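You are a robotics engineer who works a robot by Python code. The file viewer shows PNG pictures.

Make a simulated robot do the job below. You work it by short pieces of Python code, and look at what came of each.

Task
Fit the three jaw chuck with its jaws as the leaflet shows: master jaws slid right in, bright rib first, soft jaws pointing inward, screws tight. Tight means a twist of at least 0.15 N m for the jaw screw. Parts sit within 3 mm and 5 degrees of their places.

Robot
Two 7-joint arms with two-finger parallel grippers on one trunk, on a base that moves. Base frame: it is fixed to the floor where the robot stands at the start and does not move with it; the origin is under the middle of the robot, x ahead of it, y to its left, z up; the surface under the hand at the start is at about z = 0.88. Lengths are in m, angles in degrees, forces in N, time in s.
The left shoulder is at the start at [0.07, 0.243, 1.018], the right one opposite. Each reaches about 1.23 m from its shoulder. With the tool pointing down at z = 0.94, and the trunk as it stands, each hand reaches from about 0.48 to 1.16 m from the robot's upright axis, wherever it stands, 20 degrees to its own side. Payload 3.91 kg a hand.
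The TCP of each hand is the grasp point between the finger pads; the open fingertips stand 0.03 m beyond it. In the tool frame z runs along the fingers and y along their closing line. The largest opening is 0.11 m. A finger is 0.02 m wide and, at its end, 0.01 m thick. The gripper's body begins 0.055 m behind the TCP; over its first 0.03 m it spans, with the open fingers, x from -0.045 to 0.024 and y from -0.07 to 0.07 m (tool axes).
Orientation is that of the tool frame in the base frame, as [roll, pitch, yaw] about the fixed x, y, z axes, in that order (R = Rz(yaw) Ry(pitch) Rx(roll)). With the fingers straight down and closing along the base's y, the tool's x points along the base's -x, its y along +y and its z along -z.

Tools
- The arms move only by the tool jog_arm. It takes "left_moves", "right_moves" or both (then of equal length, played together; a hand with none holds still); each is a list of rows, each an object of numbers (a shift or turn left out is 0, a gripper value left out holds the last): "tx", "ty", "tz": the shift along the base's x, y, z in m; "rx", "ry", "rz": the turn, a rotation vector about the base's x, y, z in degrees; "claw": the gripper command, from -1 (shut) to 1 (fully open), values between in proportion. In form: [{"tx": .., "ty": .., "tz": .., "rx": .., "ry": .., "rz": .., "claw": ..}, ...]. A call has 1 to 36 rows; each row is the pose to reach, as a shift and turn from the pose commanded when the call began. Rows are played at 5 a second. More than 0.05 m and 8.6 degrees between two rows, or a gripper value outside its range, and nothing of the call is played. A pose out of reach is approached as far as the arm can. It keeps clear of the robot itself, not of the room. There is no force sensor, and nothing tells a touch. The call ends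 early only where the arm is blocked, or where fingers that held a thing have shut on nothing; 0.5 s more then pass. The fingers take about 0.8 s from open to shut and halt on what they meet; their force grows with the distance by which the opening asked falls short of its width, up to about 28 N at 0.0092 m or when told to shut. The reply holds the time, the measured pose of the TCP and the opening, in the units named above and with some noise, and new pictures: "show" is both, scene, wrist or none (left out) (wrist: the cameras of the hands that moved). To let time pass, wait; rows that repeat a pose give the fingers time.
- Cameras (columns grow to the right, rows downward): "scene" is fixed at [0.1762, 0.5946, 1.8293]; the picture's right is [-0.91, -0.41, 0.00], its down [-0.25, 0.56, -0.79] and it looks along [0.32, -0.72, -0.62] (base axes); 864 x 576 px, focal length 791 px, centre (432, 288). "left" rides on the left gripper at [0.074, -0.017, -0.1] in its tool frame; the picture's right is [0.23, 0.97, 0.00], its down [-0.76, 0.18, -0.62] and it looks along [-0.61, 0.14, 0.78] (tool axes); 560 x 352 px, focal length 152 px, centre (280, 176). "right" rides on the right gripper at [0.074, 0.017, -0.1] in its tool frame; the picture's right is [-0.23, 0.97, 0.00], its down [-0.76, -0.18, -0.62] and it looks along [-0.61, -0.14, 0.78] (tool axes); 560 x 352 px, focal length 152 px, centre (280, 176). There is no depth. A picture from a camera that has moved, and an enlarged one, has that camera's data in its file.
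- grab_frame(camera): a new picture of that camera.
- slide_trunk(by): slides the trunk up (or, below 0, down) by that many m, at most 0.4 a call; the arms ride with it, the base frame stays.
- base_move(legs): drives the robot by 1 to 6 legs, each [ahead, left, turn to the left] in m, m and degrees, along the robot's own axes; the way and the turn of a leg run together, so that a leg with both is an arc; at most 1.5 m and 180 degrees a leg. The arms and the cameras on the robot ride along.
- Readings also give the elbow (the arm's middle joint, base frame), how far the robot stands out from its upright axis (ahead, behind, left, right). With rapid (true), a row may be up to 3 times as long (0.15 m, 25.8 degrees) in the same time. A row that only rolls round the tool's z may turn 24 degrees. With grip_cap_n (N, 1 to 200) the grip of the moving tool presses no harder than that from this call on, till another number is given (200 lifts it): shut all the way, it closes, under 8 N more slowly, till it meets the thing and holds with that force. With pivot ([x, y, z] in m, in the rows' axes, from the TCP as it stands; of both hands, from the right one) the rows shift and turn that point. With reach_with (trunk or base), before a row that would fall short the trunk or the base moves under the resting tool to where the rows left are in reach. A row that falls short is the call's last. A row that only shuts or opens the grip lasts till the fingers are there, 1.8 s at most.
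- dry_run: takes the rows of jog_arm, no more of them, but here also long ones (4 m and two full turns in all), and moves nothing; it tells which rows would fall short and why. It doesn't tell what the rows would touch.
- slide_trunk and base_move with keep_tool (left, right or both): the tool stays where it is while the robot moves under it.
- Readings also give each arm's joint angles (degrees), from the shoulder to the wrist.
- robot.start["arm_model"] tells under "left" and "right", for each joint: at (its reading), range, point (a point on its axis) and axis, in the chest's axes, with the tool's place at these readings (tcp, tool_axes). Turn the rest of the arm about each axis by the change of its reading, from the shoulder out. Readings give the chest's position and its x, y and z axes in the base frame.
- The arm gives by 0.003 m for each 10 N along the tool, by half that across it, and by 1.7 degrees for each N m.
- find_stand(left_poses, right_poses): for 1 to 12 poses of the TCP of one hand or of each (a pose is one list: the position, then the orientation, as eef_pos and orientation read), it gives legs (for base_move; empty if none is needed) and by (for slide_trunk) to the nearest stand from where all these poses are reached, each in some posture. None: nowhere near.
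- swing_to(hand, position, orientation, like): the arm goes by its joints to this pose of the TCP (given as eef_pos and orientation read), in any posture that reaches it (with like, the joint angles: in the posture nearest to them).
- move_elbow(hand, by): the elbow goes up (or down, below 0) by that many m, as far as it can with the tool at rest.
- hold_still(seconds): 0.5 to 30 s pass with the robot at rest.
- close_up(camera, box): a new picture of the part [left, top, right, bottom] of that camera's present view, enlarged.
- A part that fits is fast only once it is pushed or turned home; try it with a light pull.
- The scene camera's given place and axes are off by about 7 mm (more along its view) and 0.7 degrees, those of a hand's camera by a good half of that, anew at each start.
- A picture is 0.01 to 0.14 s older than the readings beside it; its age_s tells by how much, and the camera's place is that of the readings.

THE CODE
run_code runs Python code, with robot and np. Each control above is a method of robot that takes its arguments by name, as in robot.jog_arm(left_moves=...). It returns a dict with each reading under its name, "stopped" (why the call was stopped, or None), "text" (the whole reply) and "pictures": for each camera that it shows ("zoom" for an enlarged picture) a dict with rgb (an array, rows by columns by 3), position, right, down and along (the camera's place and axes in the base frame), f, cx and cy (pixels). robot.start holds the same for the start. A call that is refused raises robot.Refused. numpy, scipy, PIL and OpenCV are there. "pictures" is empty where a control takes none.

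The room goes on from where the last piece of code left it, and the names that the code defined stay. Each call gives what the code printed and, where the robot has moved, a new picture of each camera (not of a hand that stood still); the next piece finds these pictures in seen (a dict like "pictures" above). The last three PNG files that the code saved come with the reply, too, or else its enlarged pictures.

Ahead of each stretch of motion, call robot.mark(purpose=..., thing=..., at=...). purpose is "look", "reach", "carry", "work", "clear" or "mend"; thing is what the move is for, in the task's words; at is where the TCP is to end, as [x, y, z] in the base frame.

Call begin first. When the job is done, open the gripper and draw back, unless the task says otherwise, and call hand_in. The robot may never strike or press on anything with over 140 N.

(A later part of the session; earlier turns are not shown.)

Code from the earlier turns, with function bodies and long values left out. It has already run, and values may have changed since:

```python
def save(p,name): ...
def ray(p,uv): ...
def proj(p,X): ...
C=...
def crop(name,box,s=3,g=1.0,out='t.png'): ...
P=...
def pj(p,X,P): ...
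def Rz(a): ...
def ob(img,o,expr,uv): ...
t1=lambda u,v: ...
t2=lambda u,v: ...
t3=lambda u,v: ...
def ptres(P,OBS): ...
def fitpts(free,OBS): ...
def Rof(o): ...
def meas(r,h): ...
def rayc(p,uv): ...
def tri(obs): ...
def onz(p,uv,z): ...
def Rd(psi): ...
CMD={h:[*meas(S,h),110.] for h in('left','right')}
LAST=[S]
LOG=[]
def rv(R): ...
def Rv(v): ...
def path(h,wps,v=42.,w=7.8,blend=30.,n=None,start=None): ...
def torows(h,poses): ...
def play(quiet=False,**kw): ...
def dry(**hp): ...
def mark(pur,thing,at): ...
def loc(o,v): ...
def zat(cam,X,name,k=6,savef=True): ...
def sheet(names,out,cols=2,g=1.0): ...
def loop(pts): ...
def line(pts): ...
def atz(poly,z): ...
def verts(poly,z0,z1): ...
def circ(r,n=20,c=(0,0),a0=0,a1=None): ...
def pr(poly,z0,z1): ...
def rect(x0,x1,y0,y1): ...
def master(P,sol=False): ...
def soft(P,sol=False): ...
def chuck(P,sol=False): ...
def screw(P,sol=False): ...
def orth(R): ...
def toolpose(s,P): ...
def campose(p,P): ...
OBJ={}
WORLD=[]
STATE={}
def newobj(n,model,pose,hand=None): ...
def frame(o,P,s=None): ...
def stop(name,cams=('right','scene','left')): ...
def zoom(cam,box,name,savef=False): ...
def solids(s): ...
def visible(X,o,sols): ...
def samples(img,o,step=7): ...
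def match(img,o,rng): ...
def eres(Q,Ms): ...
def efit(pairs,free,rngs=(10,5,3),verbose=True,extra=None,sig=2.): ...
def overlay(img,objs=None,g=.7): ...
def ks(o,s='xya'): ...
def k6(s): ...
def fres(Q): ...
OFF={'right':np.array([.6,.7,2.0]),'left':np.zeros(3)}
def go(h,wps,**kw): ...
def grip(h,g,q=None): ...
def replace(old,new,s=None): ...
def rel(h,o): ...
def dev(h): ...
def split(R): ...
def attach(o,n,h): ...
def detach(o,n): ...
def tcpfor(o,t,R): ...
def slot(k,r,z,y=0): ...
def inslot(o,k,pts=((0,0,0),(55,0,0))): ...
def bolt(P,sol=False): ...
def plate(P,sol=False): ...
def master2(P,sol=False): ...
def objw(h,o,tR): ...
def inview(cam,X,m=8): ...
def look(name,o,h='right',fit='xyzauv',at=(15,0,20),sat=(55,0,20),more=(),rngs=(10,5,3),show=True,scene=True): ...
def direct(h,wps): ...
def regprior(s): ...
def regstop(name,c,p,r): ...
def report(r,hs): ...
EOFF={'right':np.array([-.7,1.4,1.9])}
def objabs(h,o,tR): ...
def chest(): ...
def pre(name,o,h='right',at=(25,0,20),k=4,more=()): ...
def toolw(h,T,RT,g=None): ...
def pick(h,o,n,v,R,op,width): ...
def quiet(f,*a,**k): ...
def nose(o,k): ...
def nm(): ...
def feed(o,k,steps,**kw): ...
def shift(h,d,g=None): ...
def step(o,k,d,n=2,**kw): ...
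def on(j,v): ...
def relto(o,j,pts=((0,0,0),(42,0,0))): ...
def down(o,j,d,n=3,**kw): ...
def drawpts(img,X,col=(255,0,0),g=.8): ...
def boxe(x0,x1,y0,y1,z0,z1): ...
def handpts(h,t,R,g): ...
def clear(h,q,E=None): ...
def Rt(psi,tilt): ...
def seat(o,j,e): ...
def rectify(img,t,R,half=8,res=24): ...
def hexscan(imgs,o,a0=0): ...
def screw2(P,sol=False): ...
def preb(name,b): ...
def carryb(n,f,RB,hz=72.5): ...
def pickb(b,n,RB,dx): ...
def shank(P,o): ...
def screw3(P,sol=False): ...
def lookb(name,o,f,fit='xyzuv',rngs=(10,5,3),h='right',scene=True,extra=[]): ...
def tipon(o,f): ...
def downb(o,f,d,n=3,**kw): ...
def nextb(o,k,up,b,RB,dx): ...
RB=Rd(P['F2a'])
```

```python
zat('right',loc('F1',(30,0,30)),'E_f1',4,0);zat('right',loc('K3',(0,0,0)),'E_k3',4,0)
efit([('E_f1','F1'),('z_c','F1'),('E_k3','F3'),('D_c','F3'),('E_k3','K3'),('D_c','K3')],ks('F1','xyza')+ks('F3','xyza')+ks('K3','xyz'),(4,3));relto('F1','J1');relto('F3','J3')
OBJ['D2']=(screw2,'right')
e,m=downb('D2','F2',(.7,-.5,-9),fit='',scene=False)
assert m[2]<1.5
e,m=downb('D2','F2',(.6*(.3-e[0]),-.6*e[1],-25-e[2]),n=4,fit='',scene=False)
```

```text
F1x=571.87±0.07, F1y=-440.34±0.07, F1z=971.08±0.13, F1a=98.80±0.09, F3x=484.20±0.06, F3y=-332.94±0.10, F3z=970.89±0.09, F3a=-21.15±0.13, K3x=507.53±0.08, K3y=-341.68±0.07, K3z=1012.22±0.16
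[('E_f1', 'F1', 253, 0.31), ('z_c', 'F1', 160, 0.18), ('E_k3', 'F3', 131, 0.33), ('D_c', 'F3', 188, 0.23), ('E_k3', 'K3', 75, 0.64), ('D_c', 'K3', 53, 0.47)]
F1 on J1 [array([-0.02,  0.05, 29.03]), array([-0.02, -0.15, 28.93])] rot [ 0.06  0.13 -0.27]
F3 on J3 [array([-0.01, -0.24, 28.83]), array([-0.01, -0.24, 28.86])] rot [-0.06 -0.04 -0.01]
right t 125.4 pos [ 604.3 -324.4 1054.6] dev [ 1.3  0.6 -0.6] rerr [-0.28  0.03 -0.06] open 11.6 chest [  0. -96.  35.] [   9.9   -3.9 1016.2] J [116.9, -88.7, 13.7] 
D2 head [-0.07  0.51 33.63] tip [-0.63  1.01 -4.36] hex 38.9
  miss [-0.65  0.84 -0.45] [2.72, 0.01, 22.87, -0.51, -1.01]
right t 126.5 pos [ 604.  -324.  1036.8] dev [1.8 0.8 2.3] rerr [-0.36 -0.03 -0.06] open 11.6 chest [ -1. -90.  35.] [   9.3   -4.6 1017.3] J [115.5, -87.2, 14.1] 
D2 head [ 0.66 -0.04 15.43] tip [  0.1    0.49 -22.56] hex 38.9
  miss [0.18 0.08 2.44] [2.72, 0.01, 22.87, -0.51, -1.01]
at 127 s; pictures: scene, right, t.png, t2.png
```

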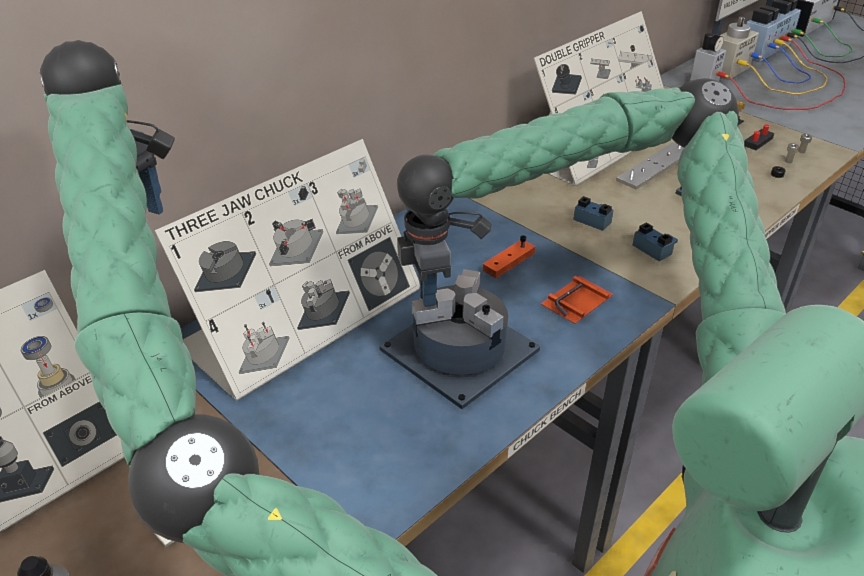

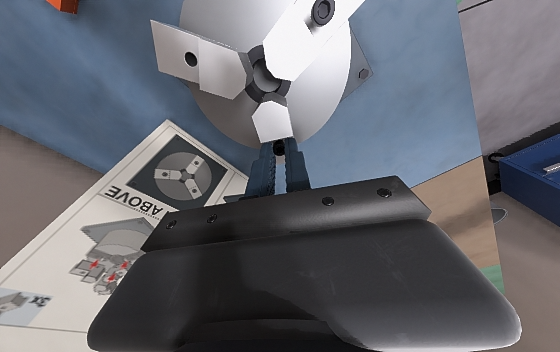

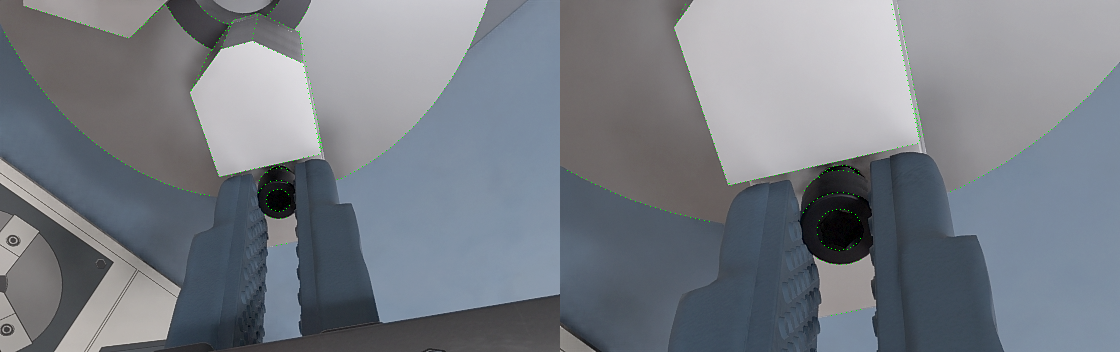

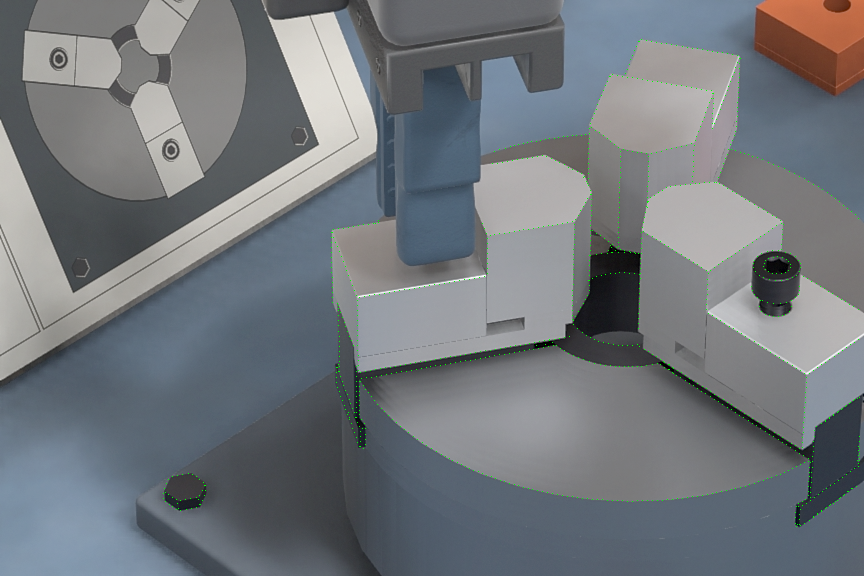

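```python
P.update(kA=93.,kB=35.,kr=12.,kS=3.46)
def keyrings(P):
    A,B,r,s=P['kA'],P['kB'],P['kr'],P['kS'];h=circ(s,6);rings=[]
    def ring(c,t):return np.array(c)+h[:,:1]*np.array([np.cos(t),0,-np.sin(t)])+h[:,1:]*np.array([0,1.,0])
    rings.append(ring((0,0,0),0))
    for t in np.linspace(0,np.pi/2,7):rings.append(ring((r-r*np.cos(t),0,A-r+r*np.sin(t)),t))
    rings.append(ring((B,0,A),np.pi/2));return rings
def key(P,sol=False):
    r=keyrings(P)
    if sol:return [np.vstack([a,b]) for a,b in zip(r,r[1:])]
    return np.vstack([np.stack([a,b],1) for a,b in zip(r,r[1:])]+[loop(r[0]),loop(r[-1])])
a=tri(C['keyend'])[0]-[0,0,2.5];b=tri(C['key6'])[0]-[0,0,3];c=tri(C['keytip'])[0]
z=(b-a)/np.linalg.norm(b-a);x=c-a-z*((c-a)@z);print((c-a)@z,np.linalg.norm(x));x/=np.linalg.norm(x)
newobj('Y',key,(*a,*split(np.stack([x,np.cross(z,x),z],1))));WORLD.append('Y')
for s in STATE:STATE[s].append('Y')
KI=['s_key','r_key','e_key','u_key','A_key','D_key','y_key','s_key2']
efit([(i,'Y') for i in KI],ks('Y','xyzauv')+['kA','kB','kr','kS'],(14,8,5,3,2))
t,R=frame('Y',P);print(t,R)
sheet([overlay(i,['Y'],.55) for i in KI[1:7]],'t.png')
```

```text
92.28781656986669 30.06797819552601
Yx=414.87±0.16, Yy=-621.81±0.49, Yz=886.10±0.20, Ya=138.50±0.21, Yu=74.58±0.21, Yv=33.96±0.25, kA=91.63±0.53, kB=32.62±0.15, kr=9.35±0.28, kS=3.49±0.02
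[('s_key', 'Y', 177, 0.88), ('r_key', 'Y', 171, 0.42), ('e_key', 'Y', 171, 0.26), ('u_key', 'Y', 273, 0.31), ('A_key', 'Y', 193, 0.24), ('D_key', 'Y', 87, 0.52), ('y_key', 'Y', 118, 0.41), ('s_key2', 'Y', 153, 0.11)]
[ 414.8709 -621.8132  886.1027] [[-0.8533 -0.4336  0.2897]
 [ 0.3218 -0.0007  0.9468]
 [-0.4104  0.9011  0.1401]]
at 127 s; pictures: t.png
```

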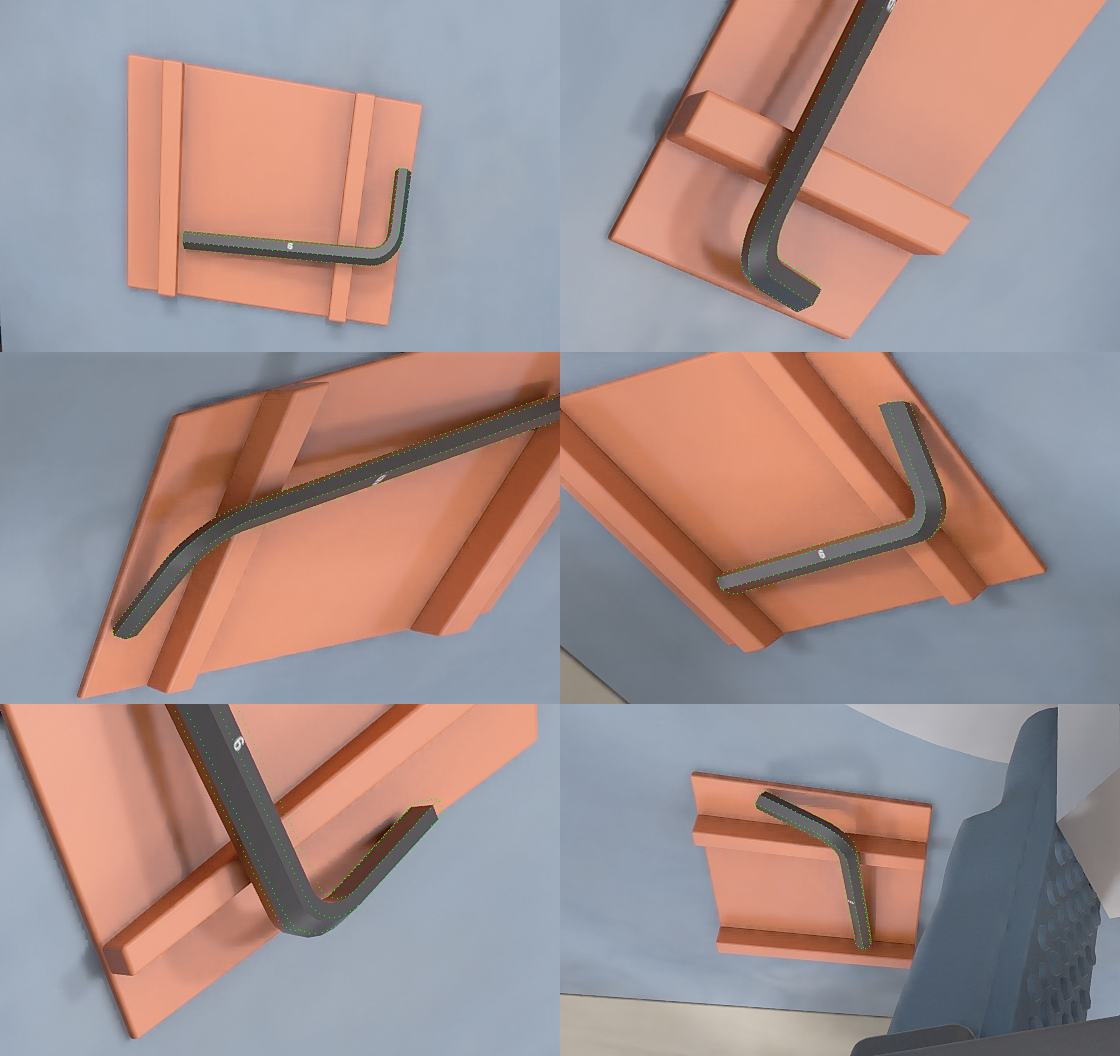

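```python
tY,RY=frame('Y',P)
def keygrip(tY,RY,s=42,depth=6.):
    y=RY@Rz(30)@[1,0,0];y=y if y[0]>0 else -y
    z=np.array([0,0,-1.]);z-=y*(y@z);z/=np.linalg.norm(z);R=np.stack([np.cross(y,z),y,z],1)
    return tY+RY[:,2]*s-z*(30-depth),R
gK,RK=keygrip(tY,RY);print(gK,RK)
tin,Rin=RK.T@(tY-gK),RK.T@RY
def handpose(tip,a):
    R=Rz(a)@Rin.T;return np.array(tip,float)-R@tin,R
for a in(130,145,160,175):
    T,R=handpose((500,-430,1050),a);print(a,T.round(),R[:,2].round(2),np.degrees(np.arctan2(R[1,2],R[0,2])).round())
    q=[(loc('B3',(0,0,100)),Rd(160),30),(loc('B3',(0,0,23)),Rd(99),30),(loc('F1',(25,0,65)),Rd(99),30),(gK,RK,20),(gK+[0,0,100],RK,0)]
    q+=path('right',[(T,R)],start=q[-1],n=8)
    r=dry(right=q)
print({k:v for k,v in r.items() if k!='pictures'})
q=path('left',[((700,-200,1250),Rd(200)),((500,-430,1145),Rd(340))],n=12)+[(loc(f,(25,0,125)),Rd(320),0) for f in('F1','F2','F3')];dry(left=q)
```

```text
[ 429.2301 -582.6856  915.8786] [[ 0.2796  0.9558 -0.0913]
 [ 0.9601 -0.2783  0.0266]
 [ 0.     -0.0951 -0.9955]]
130 [ 492. -452. 1095.] [ 0.34  0.93 -0.14] 70.0
13 right hand would fall short: row 5 (row 5: joint 1, 6 at its end (1 is at the shoulder); short by 0.012 m and 1.0 degrees; another posture of the arm reaches the last pose; with reach_with the robot looks for a place from which the rows are in reach)
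145 [ 498. -454. 1095.] [ 0.09  0.99 -0.14] 85.0
13 right hand would fall short: row 5 (row 5: joint 1, 6 at its end (1 is at the shoulder); short by 0.012 m and 1.0 degrees; another posture of the arm reaches the last pose; with reach_with the robot looks for a place from which the rows are in reach)
160 [ 504. -453. 1095.] [-0.17  0.98 -0.14] 100.0
13 right hand would fall short: row 5 (row 5: joint 1, 6 at its end (1 is at the shoulder); short by 0.012 m and 1.0 degrees; another posture of the arm reaches the last pose; with reach_with the robot looks for a place from which the rows are in reach)
175 [ 510. -452. 1095.] [-0.42  0.9  -0.14] 115.0
13 right hand would fall short: row 5, 11 (row 5: joint 1, 6 at its end (1 is at the shoulder); short by 0.012 m and 1.0 degrees; another posture of the arm reaches the last pose; with reach_with the robot looks for a place from which the rows are in reach)
{'stopped': None, 'text': 'right hand would fall short: row 5, 11 (row 5: joint 1, 6 at its end (1 is at the shoulder); short by 0.012 m and 1.0 degrees; another posture of the arm reaches the last pose; with reach_with the robot looks for a place from which the rows are in reach)', 'right hand would fall short': 'row 5, 11 (row 5: joint 1, 6 at its end (1 is at the shoulder); short by 0.012 m and 1.0 degrees; another posture of the arm reaches the last pose; with reach_with the robot looks for a place from which the rows are in reach)'}
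15 left hand would fall short: row 7, 8, 9, 10, 11, 12, 13, 14, 15 (row 7: the arm would meet the other arm; short by 0.031 m and 14.0 degrees; the last pose is in reach with the trunk moved by -0.15 m; with reach_with the robot looks for a place from which the rows are in reach)
at 127 s; pictures: scene
```

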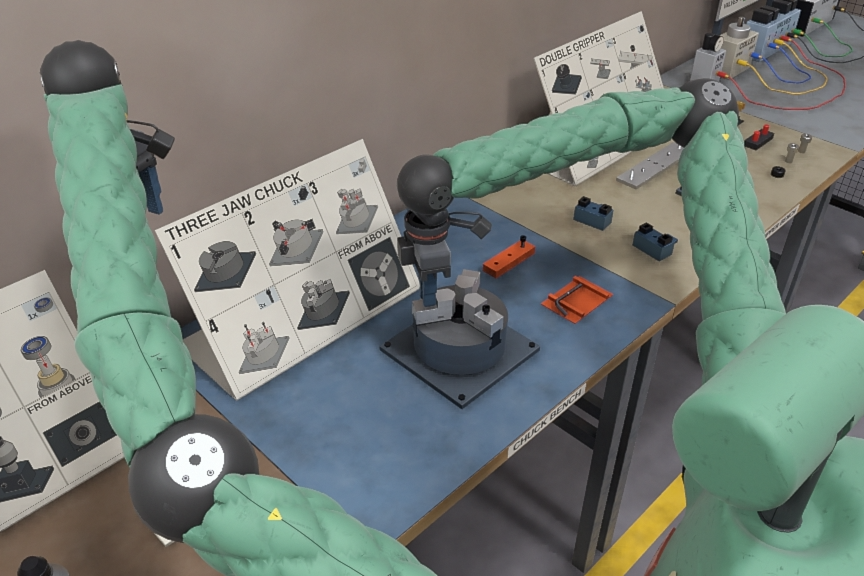

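```python
_dry=dry
def dry(**hp):
    r=_dry(**hp);assert 'every row' in r['text'];return r
RB=Rd(P['F1a'])
c=CMD['right'][0]+OFF['right'];g=loc('B3',(0,0,23))+RB[:,0]*-3
q=go('right',[(c+[0,0,42],None,30),(g+[0,0,110]+(c-g)*[.3,.3,0],Rd(112),30),(g+[0,0,22],RB)],v=36,blend=40)
T=loc('F1',(22,0,94));q2=go('right',[(g,),(g+[0,0,50],),(g+[0,0,145]+(T-g)*[.45,.45,0],),(T+[0,0,30],),(T,)],start=q[-1])
dry(right=q+q2)
detach('D2','K2');OBJ['K2']=(screw2,None);mark('clear','jaw screw',CMD['right'][0]+[0,0,40])
play(right=grip('right',28,[shift('right',(0,0,2))]))
mark('reach','jaw screw',g);print(clear('right',q));play(right=q)
preb('F','B3')
zat('scene',loc('c',(0,0,20)),'F_c',6,0);efit([('F_c','K2')],ks('K2','z'),(4,3));tipon('K2','F2');sheet([overlay('F_c')],'t2.png',1)
```

```text
33 every row is in reach
right t 128.2 pos [ 602.7 -324.3 1037.7] dev [0.5 0.5 1.2] rerr [ 0.17  0.27 -0.06] open 28.3 chest [  0. -96.  35.] [   9.6   -3.3 1015.1] J [116.0, -87.2, 14.0] 
[163. 173. 176. 174. 171. 168. 166. 164. 163. 161. 154. 147. 140. 133. 126. 118. 127. 134. 145. 141. 139.]
right t 132.9 pos [ 555.  -682.9  966.4] dev [ 0.6  1.  -0.9] rerr [-0.05  0.3  -0.  ] open 28.1 chest [  0. -86.  50.] [   8.7   -6.1 1015.2] J [92.2, -110.5, 98.6] 
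Fright_0=-2.10±0.25, Fright_1=0.95±0.41, Fright_2=0.20±0.69, Fright_3=0.04±0.10, Fright_4=0.08±0.10, Fright_5=0.00±0.10, B3x=554.38±0.21, B3y=-681.20±0.28
[('F_m', 'B3', 54, 0.35), ('F_s', 'B3', 56, 0.45)]
tcp in B3 [-2.75 -1.5  43.93] off [-2.24  0.76  0.93] roff [-0.09  0.27 -0.  ] read-est [1.82 1.2  0.21]
K2z=1012.22±0.21
[('F_c', 'K2', 51, 0.93)]
K2 head [ 0.66 -0.04 14.47] tip [  0.1    0.49 -23.53] hex 38.9
at 133 s; pictures: scene, right, t.png, t2.png
```

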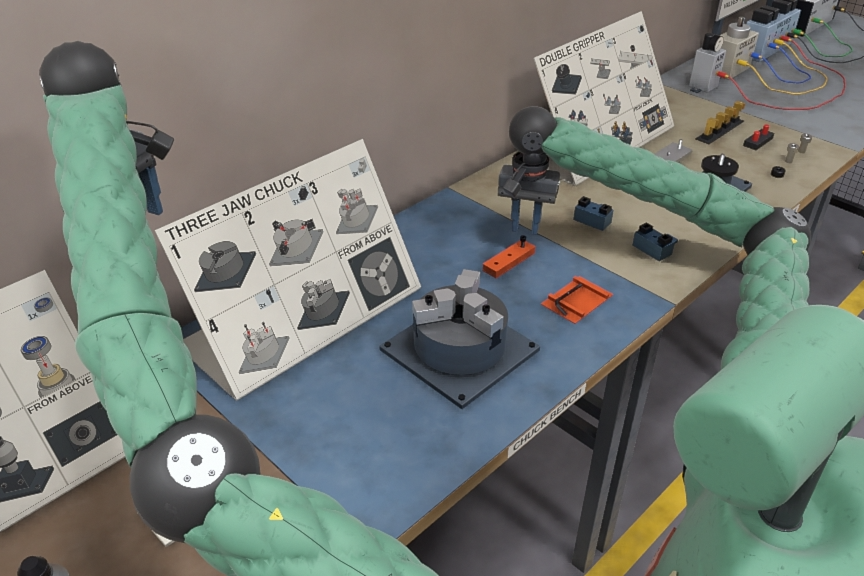

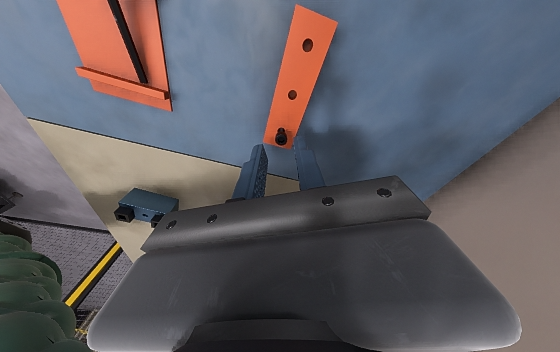

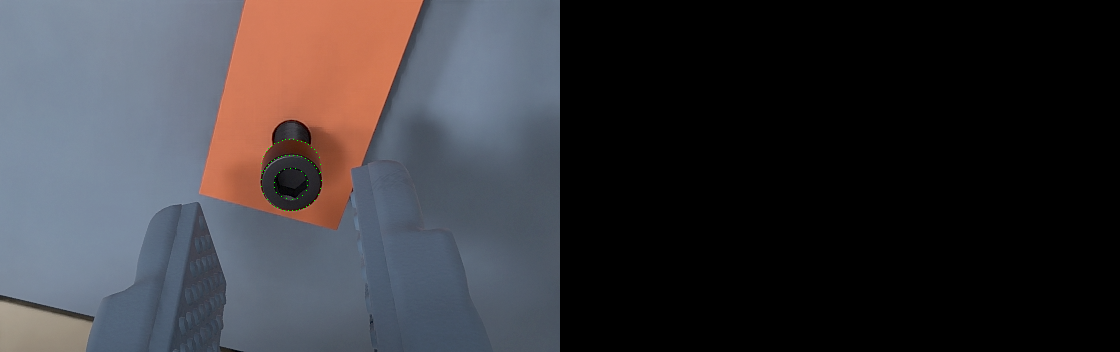

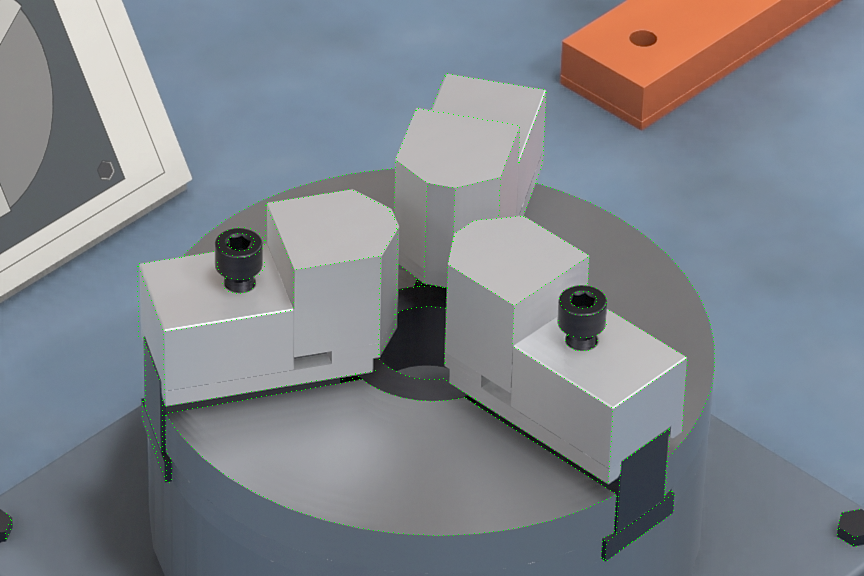

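```python
zoom('right',[60,15,200,103],'F_key');efit([('F_c','F2')],ks('F2'),(4,3));relto('F2','J2')
pickb('B3','D3',RB,-3)
EOFF['right']=np.array([-1.,1.8,1.8])
c=CMD['right'][0];ti=np.array([P['D3'+k] for k in'xyz']);T=loc('F1',(25,0,71.5))-RB@ti-EOFF['right']
mark('carry','jaw screw',T-[0,0,29])
q=path('right',[(c+[0,0,55],),(c+[0,0,140]+(T-c)*[.5,.5,0],),(T+[0,0,26],RB),(T,RB)],v=32,blend=30);dry(right=q);play(right=q)
E=lookb('G','D3','F1');e=tipon('D3','F1');rel('right','F1')
```

```text
F2x=621.29±0.10, F2y=-310.67±0.13, F2a=-141.47±0.22
[('F_c', 'F2', 202, 0.15)]
F2 on J2 [array([-0.12,  0.33, 28.93]), array([-0.12,  0.  , 28.93])] rot [ 0.    0.   -0.44]
right t 134.2 pos [ 556.6 -681.9  946.2] dev [0.5 2.  0.2] rerr [ 0.24  0.12 -0.01] open 25.3 chest [  0. -85.  51.] [   8.6   -6.1 1015.3] J [91.0, -108.8, 98.5] 
right t 135.0 pos [ 556.6 -682.4  946.2] dev [0.5 1.5 0.2] rerr [ 0.23  0.22 -0.01] open 11.3 chest [  0. -85.  51.] [   8.7   -6.2 1015.3] J [91.0, -108.9, 98.5] 
14 every row is in reach
right t 138.4 pos [ 567.4 -418.5 1065.9] dev [-1.2  0.7  0.5] rerr [0.08 0.11 0.1 ] open 11.3 chest [  2. -90.  38.] [  10.2   -3.9 1018.7] J [115.5, -94.1, 125.6] 
Gright_0=-0.49±0.07, Gright_1=1.83±0.11, Gright_2=0.21±0.10, Gright_3=-0.03±0.04, Gright_4=-0.04±0.03, Gright_5=-0.08±0.03, D3x=2.43±0.22, D3y=-0.06±0.14, D3z=23.21±0.36, D3u=-0.26±0.39, D3v=0.97±0.37
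[('G_m', 'D3', 38, 0.29), ('G_m', 'c', 112, 0.08), ('G_m', 'C0', 36, 0.09), ('G_m', 'F1', 120, 0.25), ('G_m', 'F3', 40, 0.32), ('G_n', 'D3', 44, 0.42), ('G_n', 'c', 62, 0.17), ('G_n', 'C0', 33, 0.09), ('G_n', 'F1', 94, 0.54), ('G_b0', 'C0', 29, 0.11), ('G_b0', 'c', 91, 0.14), ('G_b2', 'C0', 24, 0.14), ('G_b2', 'c', 48, 0.12), ('G_b3', 'C0', 46, 0.2), ('G_b3', 'c', 34, 0.16), ('G_s', 'D3', 35, 0.48)]
D3 head [-0.42  0.8  43.82] tip [-0.77  1.34  5.83] hex 39.1
tcp in F1 [22.07  0.7  93.82] off [-1.69  1.82  1.43] roff [0.03 0.17 0.06] read-est [-0.47 -0.1   1.05]
at 138 s; pictures: scene, right, t.png, t2.png
```

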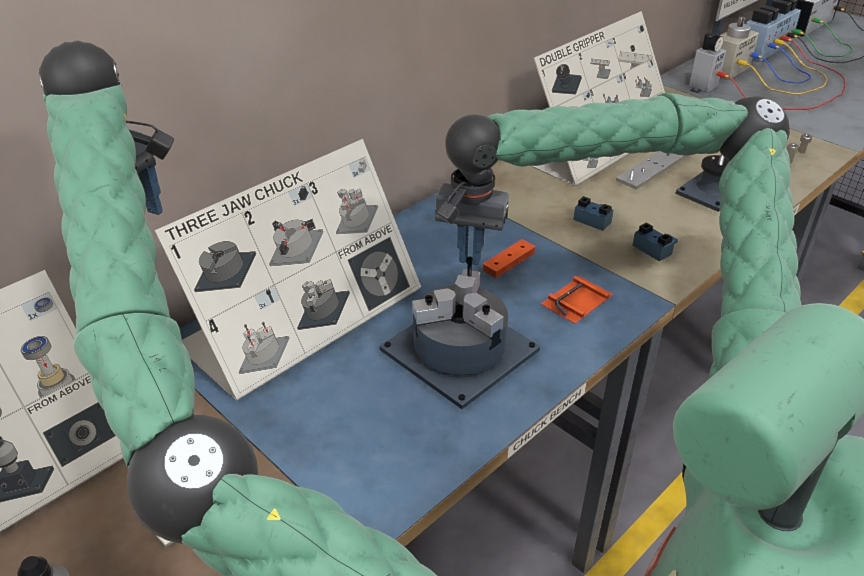

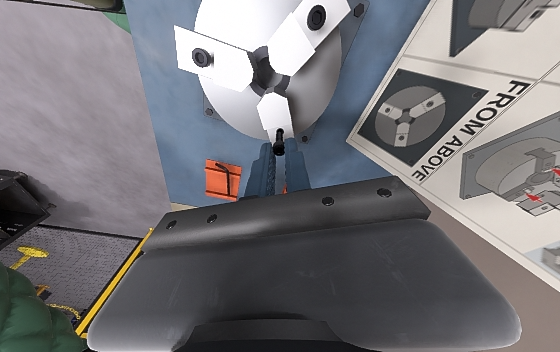

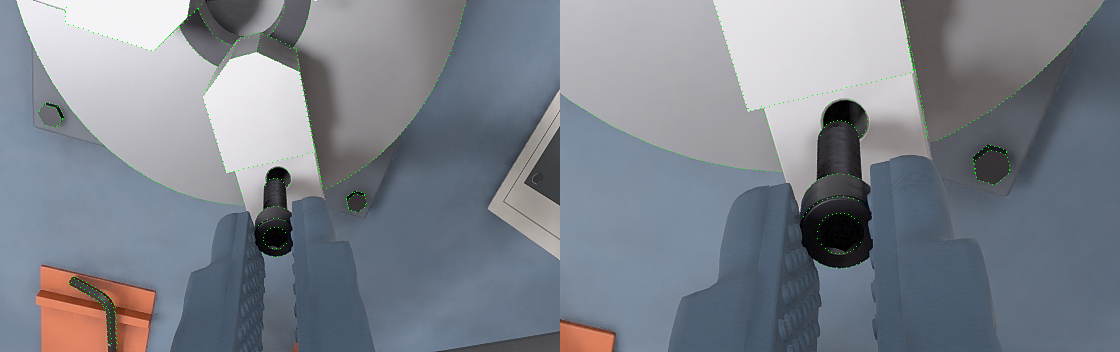

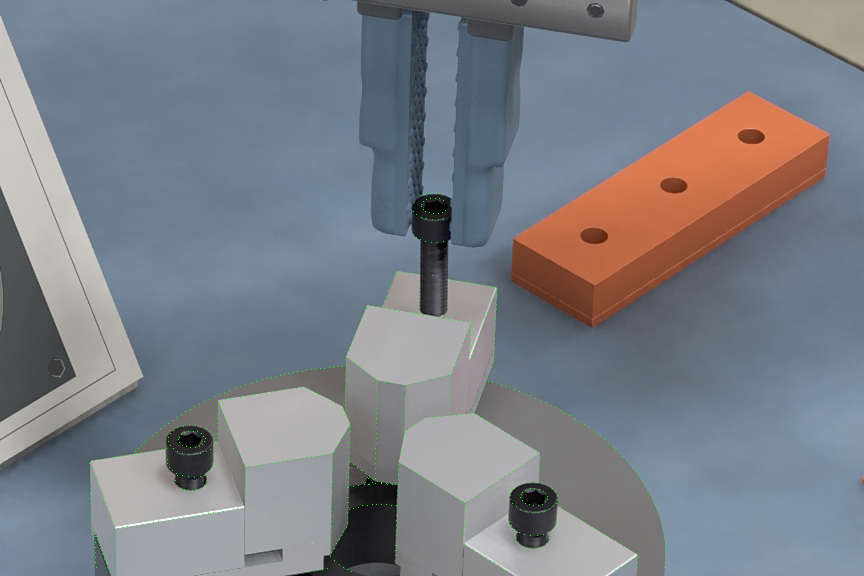

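```python
zat('right',loc('K2',(0,0,0)),'G_k2',5,0);zat('right',loc('K3',(0,0,0)),'G_k3',5,0)
OBJ['D3']=(screw2,'right')
e,m=downb('D3','F1',(.6,-.95,-9),fit='',scene=False)
assert m[2]<1.5
e,m=downb('D3','F1',(-.6*e[0],-.6*e[1],-25-e[2]),n=4,fit='',scene=False)
```

```text
right t 139.5 pos [ 570.  -417.5 1055.4] dev [ 0.6  1.  -1. ] rerr [ 0.08  0.11 -0.  ] open 11.3 chest [  0. -91.  40.] [  10.3   -4.1 1018.6] J [114.9, -93.3, 125.7] 
D3 head [-0.38 -0.86 34.95] tip [-0.71 -0.32 -3.05] hex 39.0
  miss [-0.54 -0.71  0.12] [2.43, -0.06, 23.21, -0.26, 0.97]
right t 140.5 pos [ 568.4 -418.3 1036. ] dev [-0.7 -0.2  1.5] rerr [-0.  0. -0.] open 11.3 chest [ -1. -87.  41.] [   9.3   -4.6 1018.3] J [113.3, -92.2, 126.2] 
D3 head [ 0.03  0.02 14.43] tip [ -0.35   0.5  -23.57] hex 39.0
  miss [-0.07  0.63  1.43] [2.43, -0.06, 23.21, -0.26, 0.97]
at 141 s; pictures: scene, right, t.png, t2.png
```

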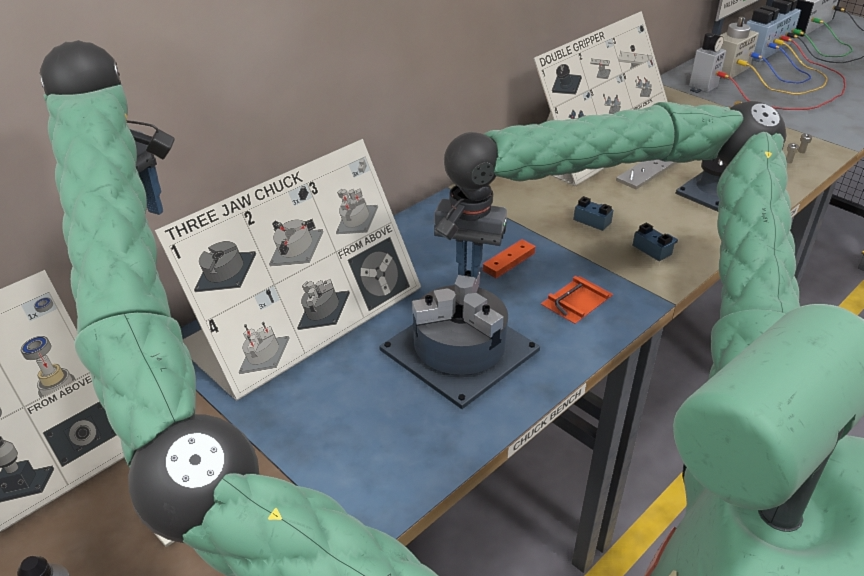

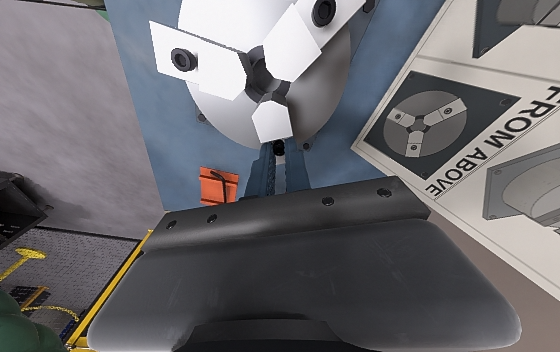

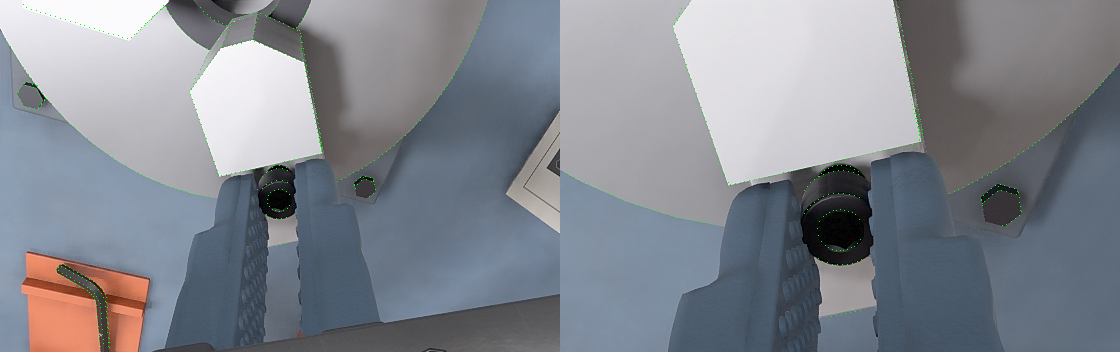

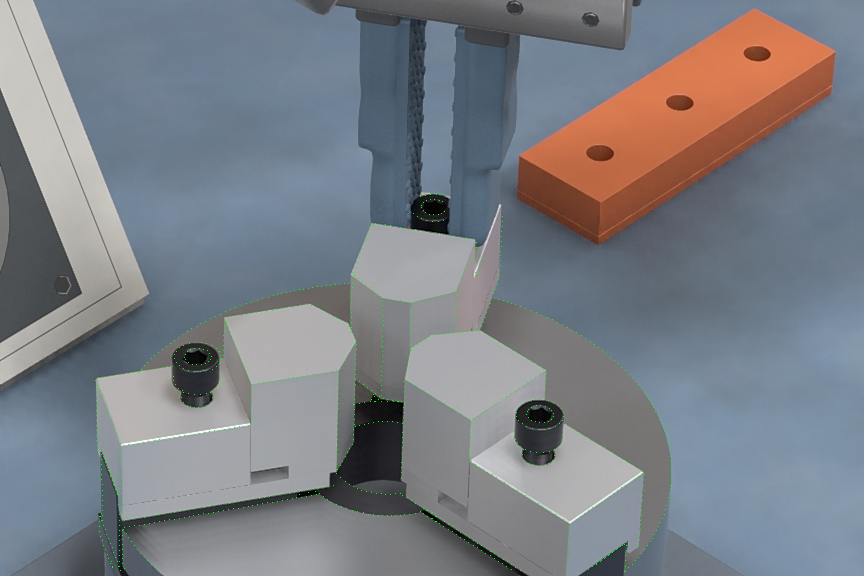

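```python
c=CMD['right'][0]+OFF['right']
q=go('right',[(c+[0,-2,40],None,28),(gK+[35,45,125],Rd(80),24),(gK-RK[:,2]*24,RK,22)],v=36,blend=35)
dry(right=q+go('right',[(gK,)],start=q[-1]))
detach('D3','K1');OBJ['K1']=(screw2,None);mark('clear','jaw screw',CMD['right'][0]+[0,0,40])
play(right=grip('right',28,[shift('right',(0,0,1.2))]))
mark('reach','hex key',gK);play(right=q)
stop('H');zat('right',loc('Y',(5,0,60)),'H_m',3,0);zat('right',loc('Y',(0,0,20)),'H_n',4,0);zat('scene',loc('Y',(0,0,60)),'H_s',6,0);zat('right',loc('c',(89,89,-68)),'H_b',5,0)
zat('scene',loc('c',(0,0,20)),'H_c',6,0)
efit([('H_m','Y'),('H_n','Y'),('H_b','C0')],k6('Hright_'),(14,8,4,3));rel('right','Y')
sheet([overlay(i,g=.55) for i in('H_m','H_n','H_b')],'t.png');sheet([overlay('H_s')],'t2.png',1)
```

```text
14 every row is in reach
right t 141.6 pos [ 568.5 -418.  1035.8] dev [-0.6  0.1  0.1] rerr [ 0.08  0.11 -0.  ] open 28.5 chest [  1. -91.  40.] [   9.6   -4.5 1018.3] J [113.5, -92.2, 126.2] 
right t 144.7 pos [ 430.9 -582.5  938.4] dev [-0.5  0.8 -1.4] rerr [ 0.19  0.3  -0.06] open 23.6 chest [  1. -78.  49.] [   8.2   -5.4 1021.5] J [99.5, -116.3, 137.4] 
Hright_0=-0.83±0.18, Hright_1=1.51±0.14, Hright_2=-0.19±0.60, Hright_3=0.03±0.10, Hright_4=-0.05±0.10, Hright_5=0.10±0.08
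[('H_m', 'Y', 185, 0.27), ('H_n', 'Y', 135, 0.26)]
tcp in Y [-22.31  41.27  48.83] off [-2.26  1.54  1.52] roff [ 0.2   0.32 -0.01] read-est [ 0.74  0.28 -0.89]
at 145 s; pictures: scene, right, t.png, t2.png
```

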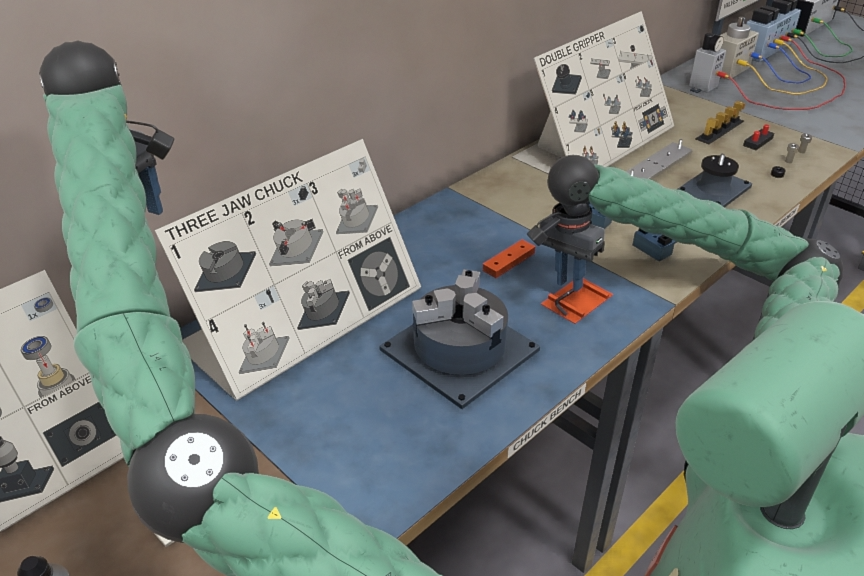

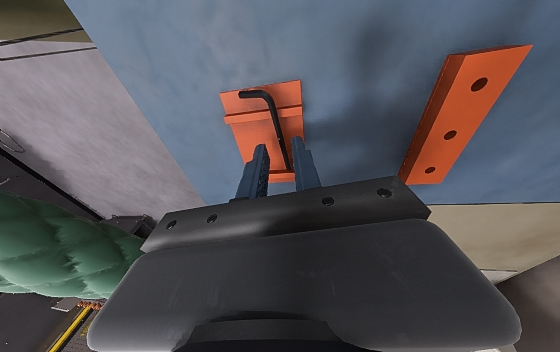

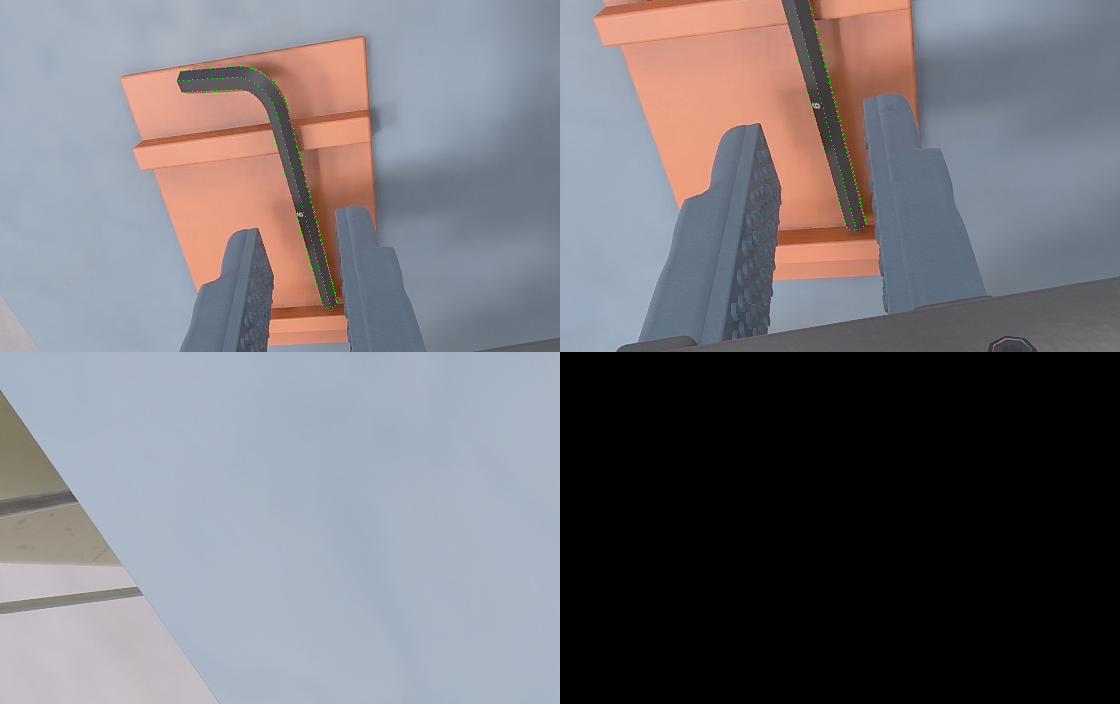

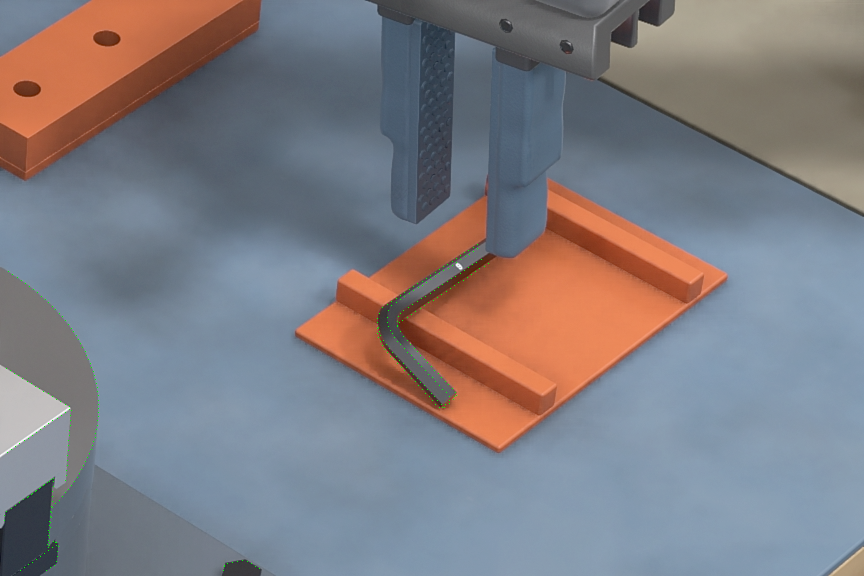

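```python
print(LAST[0]['text'])
efit([(i,'Y') for i in KI+['H_m','H_n','H_s','F_key']],ks('Y','xyzauv')+['kA','kB','kr','kS']+k6('Hright_')+k6('Dright_')+k6('Fright_'),(5,3))
tY,RY=frame('Y',P)
def plan(s,a,sl,tip=(500,-430,1050)):
    global tin,Rin
    gK,RK=keygrip(tY,RY,s,5.5);tin,Rin=RK.T@(tY-gK),RK.T@RY;T,R=handpose(tip,a)
    q0=[(gK-OFF['right'],RK,0)]
    qr=go('right',[(gK+[3,10,45],Rv(.06*rv(R@RK.T))@RK),(T+[-25,-60,-10],Rv(.85*rv(R@RK.T))@RK),(T,R)],start=q0[0],n=22)
    L=np.array(tip)+[0,0,sl+30]
    ql=go('left',[(L+[40,60,100],Rd(a+170),28),(L+[0,0,55],Rd(a+180),26)],n=22)
    qd=go('left',[(L,)],start=ql[-1],n=6)
    return q0+qr+[qr[-1]]*6,[tuple(CMD['left'])]+ql+qd
for s,a,sl in[(42,145,62),(38,145,66),(38,145,72)]:
    qr,ql=plan(s,a,sl);print(s,a,sl);_dry(right=qr,left=ql)
print(clear('left',ql))
```

```text
time_s: 144.7
left_eef_pos: [0.9226, -0.0436, 1.2522]
left_orientation: [179.7, -0.1, -180.0]
left_opening: 0.1099
left_joint angles: [111.8, 5.3, -76.9, 46.7, -83.7, 115.2, -134.6]
left_elbow: [0.571, 0.2547, 1.2312]
right_eef_pos: [0.4309, -0.5825, 0.9384]
right_orientation: [-174.2, -0.1, 73.7]
right_opening: 0.0236
right_joint angles: [-40.7, 76.6, 62.5, 129.0, 99.5, -116.3, 137.4]
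right_elbow: [0.0204, -0.7759, 0.9393]
right joints allow a turn about the tool's z of: [30.0, -300.0]
trunk travel left (down, up): [-0.463, 0.477]
robot x, y, heading: [0.0004, -0.0005, 0.0]
stands out: [0.989, 0.27, 0.344, 0.866]
chest position: [0.0082, -0.0054, 1.0215]
chest axes: [[1.0, 0.0001, -0.0078], [-0.0001, 1.0, 0.0049], [0.0078, -0.0049, 1.0]]
Yx=414.87±0.13, Yy=-621.70±0.36, Yz=886.24±0.16, Ya=138.73±0.21, Yu=74.73±0.19, Yv=33.52±0.25, kA=91.76±0.39, kB=32.56±0.14, kr=9.75±0.25, kS=3.47±0.02, Hright_0=-0.76±0.18, Hright_1=1.66±0.15, Hright_2=-0.14±0.61, Hright_3=0.04±0.10, Hright_4=-0.05±0.10, Hright_5=0.08±0.08, Dright_0=-0.40±0.31, Dright_1=0.57±0.54, Dright_2=-0.08±0.63, Dright_3=-0.06±0.09, Dright_4=0.05±0.10, Dright_5=0.03±0.09, Fright_0=-1.30±0.53, Fright_1=1.05±0.43, Fright_2=1.06±0.64, Fright_3=0.06±0.09, Fright_4=0.10±0.09, Fright_5=0.03±0.09
[('s_key', 'Y', 177, 0.65), ('r_key', 'Y', 174, 0.4), ('e_key', 'Y', 176, 0.16), ('u_key', 'Y', 276, 0.4), ('A_key', 'Y', 195, 0.51), ('D_key', 'Y', 124, 0.23), ('y_key', 'Y', 120, 0.33), ('s_key2', 'Y', 154, 0.11), ('H_m', 'Y', 184, 0.22), ('H_n', 'Y', 135, 0.2), ('H_s', 'Y', 130, 0.54), ('F_key', 'Y', 141, 0.06)]
42 145 62
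29 every row is in reach
38 145 66
29 every row is in reach
38 145 72
29 every row is in reach
[ 93.  94.  97. 104. 112. 121. 132. 144. 156. 170. 185. 198. 212. 226. 241. 256. 265. 273. 282. 287. 284. 282. 282. 280. 276. 268. 260. 256. 254.]
at 145 s; pictures: scene
```

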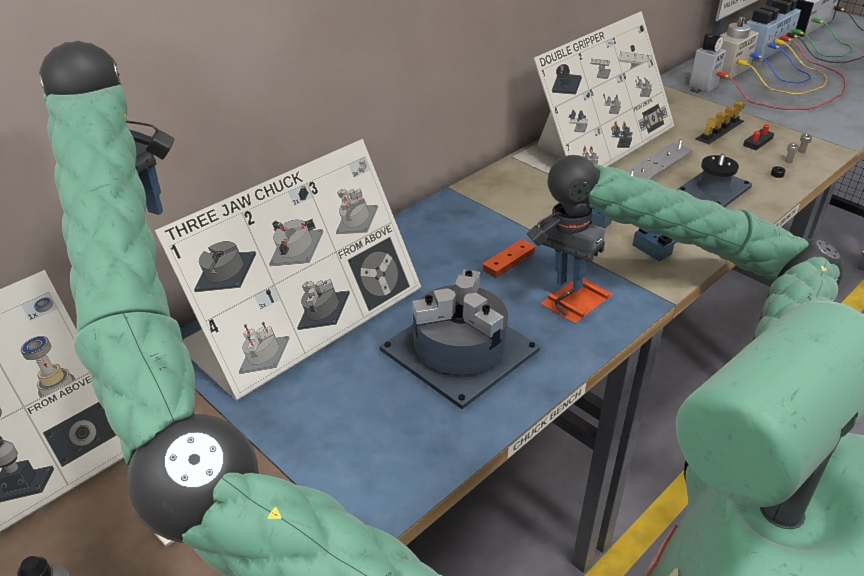

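```python
AM=robot.start['arm_model']
def fk(h,q,r=None):
    r=r or LAST[0];m=AM[h];R=orth(np.array(r['chest axes']).T);t=np.array(r['chest position'])*1000;pts=[];ax=[]
    for i in range(7):
        p=np.array(m['point'][i])*1000;a=np.array(m['axis'][i]);a=a/np.linalg.norm(a);pts.append(R@p+t);ax.append(R@a)
        Q=Rv(a*(q[i]-m['at'][i]));t=t+R@(p-Q@p);R=R@Q
    return R@np.array(m['tcp'])*1000+t,R@orth(np.array(m['tool_axes']).T),np.array(pts),np.array(ax)
def emu(h,poses,q0=None):
    q=np.array(q0 if q0 is not None else LAST[0][h+'_joint angles'],float);lim=np.array(AM[h]['range']);out=[]
    for T,RT,_ in poses:
        for it in range(12):
            t,R,pts,ax=fk(h,q);e=np.r_[(T-t)/1000,np.radians(rv(RT@R.T))*.3];J=np.vstack([np.cross(ax,(t-pts)/1000).T,ax.T*.3])
            d=np.linalg.pinv(J)@e*.6;bad=((q<=lim[:,0])&(d<0))|((q>=lim[:,1])&(d>0))
            if bad.any():J[:,bad]=0;d=J.T@np.linalg.solve(J@J.T+1e-4*np.eye(6),e)*.6
            q=q+np.degrees(d)
        out.append((q.copy(),fk(h,q)[2]))
    return out
r0=LOG[-2];o=emu('right',q,r0['right_joint angles']);print(r0['right_joint angles'],r0['right_elbow']);print(o[-1][0].round(),o[-1][1][3].round())
qr,ql=plan(41,145,62)
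for h,qq in(('right',qr),('left',ql)):
    for j,p in emu(h,qq)[::4]:print(h,j.round(),p[3].round(),p[5].round())
print('bench edge',onz('scene0',(675,305),880),onz('scene0',(790,212),880))
```

```text
[-24.7, 110.3, 41.6, 123.3, 113.5, -92.2, 126.2] [0.1808, -0.7424, 1.1977]
[ -41.   77.   61.  128.   98. -115.  136.] [  24. -778.  942.]
right [ -42.   76.   60.  129.   97. -114.  136.] [  16. -776.  934.] [ 449. -590. 1103.]
right [ -40.   77.   62.  128.  102. -114.  137.] [  24. -777.  940.] [ 448. -594. 1133.]
right [ -37.   76.   63.  124.  115. -108.  136.] [  27. -777.  936.] [ 446. -629. 1166.]
right [-33.  75.  61. 119. 135. -95. 132.] [  26. -774.  919.] [ 449. -675. 1168.]
right [-29.  74.  56. 118. 150. -82. 127.] [  29. -771.  907.] [ 460. -685. 1146.]
right [-28.  76.  50. 120. 159. -71. 120.] [  42. -774.  916.] [ 480. -649. 1123.]
right [-27.  76.  49. 120. 160. -70. 119.] [  44. -775.  918.] [ 483. -643. 1119.]
right [-27.  76.  49. 120. 160. -70. 119.] [  44. -775.  918.] [ 483. -643. 1119.]
left [ 112.    4.  -77.   44.  -84.  115. -136.] [ 571.  242. 1229.] [ 922.  -44. 1443.]
left [ 111.    5.  -76.   55.  -81.  115. -105.] [ 572.  252. 1227.] [ 865.  -93. 1441.]
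left [112.   4. -75.  65. -75. 113. -61.] [ 568.  239. 1236.] [ 777. -168. 1439.]
left [115.  -0. -76.  71. -70. 110. -19.] [ 557.  205. 1257.] [ 688. -243. 1436.]
left [119.  -5. -78.  74. -64. 105.  20.] [ 534.  156. 1289.] [ 600. -319. 1434.]
left [123. -13. -81.  74. -59.  99.  54.] [ 501.   82. 1310.] [ 514. -409. 1403.]
left [123. -15. -83.  75. -59.  96.  59.] [ 500.   65. 1302.] [ 500. -430. 1375.]
left [120. -15. -84.  78. -61.  93.  60.] [ 511.   68. 1285.] [ 500. -430. 1332.]
bench edge [ 237.74 -644.41  880.  ] [   67.22 -1074.56   880.  ]
at 145 s; pictures: none, as the robot has not moved
```

```python
gK,RK=keygrip(tY,RY,41,5.8)
play(right=path('right',[toolw('right',gK,RK,18)],v=12));assert np.linalg.norm(dev('right'))<3
r=play(right=grip('right',0))
stop('I');zat('right',loc('Y',(5,0,65)),'I_m',2.6,0);zat('scene',loc('Y',(0,0,60)),'I_s',6,0)
newobj('Yb',key,[P[k] for k in ks('Y','xyzauv')]);replace('Y','Yb')
efit([('I_m','Yb'),('I_s','Yb')],k6('Iright_')+ks('Yb','xyzauv'),(14,8,4,3));rel('right','Yb')
t,R=frame('Yb',P);T,RT=toolpose('Iright',P);print(RT.T@(t-T),RT.T@R)
sheet([overlay('I_m',g=.55)],'t.png');sheet([overlay('I_s')],'t2.png',1)
```

```text
right t 145.9 pos [ 429.5 -583.2  915.5] dev [-0.8  1.1 -1. ] rerr [-0.11  0.32 -0.04] open 19.6 chest [  1. -78.  47.] [   7.6   -5.4 1018.9] J [97.3, -114.4, 136.6] 
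right t 146.5 pos [ 430.8 -583.7  916.4] dev [ 0.5  0.6 -0.1] rerr [-0.08  0.42 -0.14] open 5.4 chest [  0. -78.  47.] [   7.7   -5.4 1018.9] J [97.4, -114.4, 136.6] 
Iright_0=-0.65±0.42, Iright_1=0.48±0.70, Iright_2=-0.07±0.72, Iright_3=0.03±0.10, Iright_4=0.03±0.10, Iright_5=-0.00±0.10, Ybx=415.15±0.45, Yby=-623.75±0.76, Ybz=885.43±0.79, Yba=138.81±0.60, Ybu=75.27±0.60, Ybv=33.17±0.82
[('I_m', 'Yb', 107, 0.18), ('I_s', 'Yb', 113, 0.14)]
tcp in Yb [-12.64  22.09  45.7 ] off [-1.14  0.7   2.15] roff [-0.12  0.39 -0.13] read-est [ 0.59  0.89 -0.27]
[-41.6451  -0.2277  31.6573] [[ 0.0729 -0.1213  0.9899]
 [-0.8693 -0.4943  0.0035]
 [ 0.489  -0.8608 -0.1415]]
at 147 s; pictures: scene, right, t.png, t2.png
```

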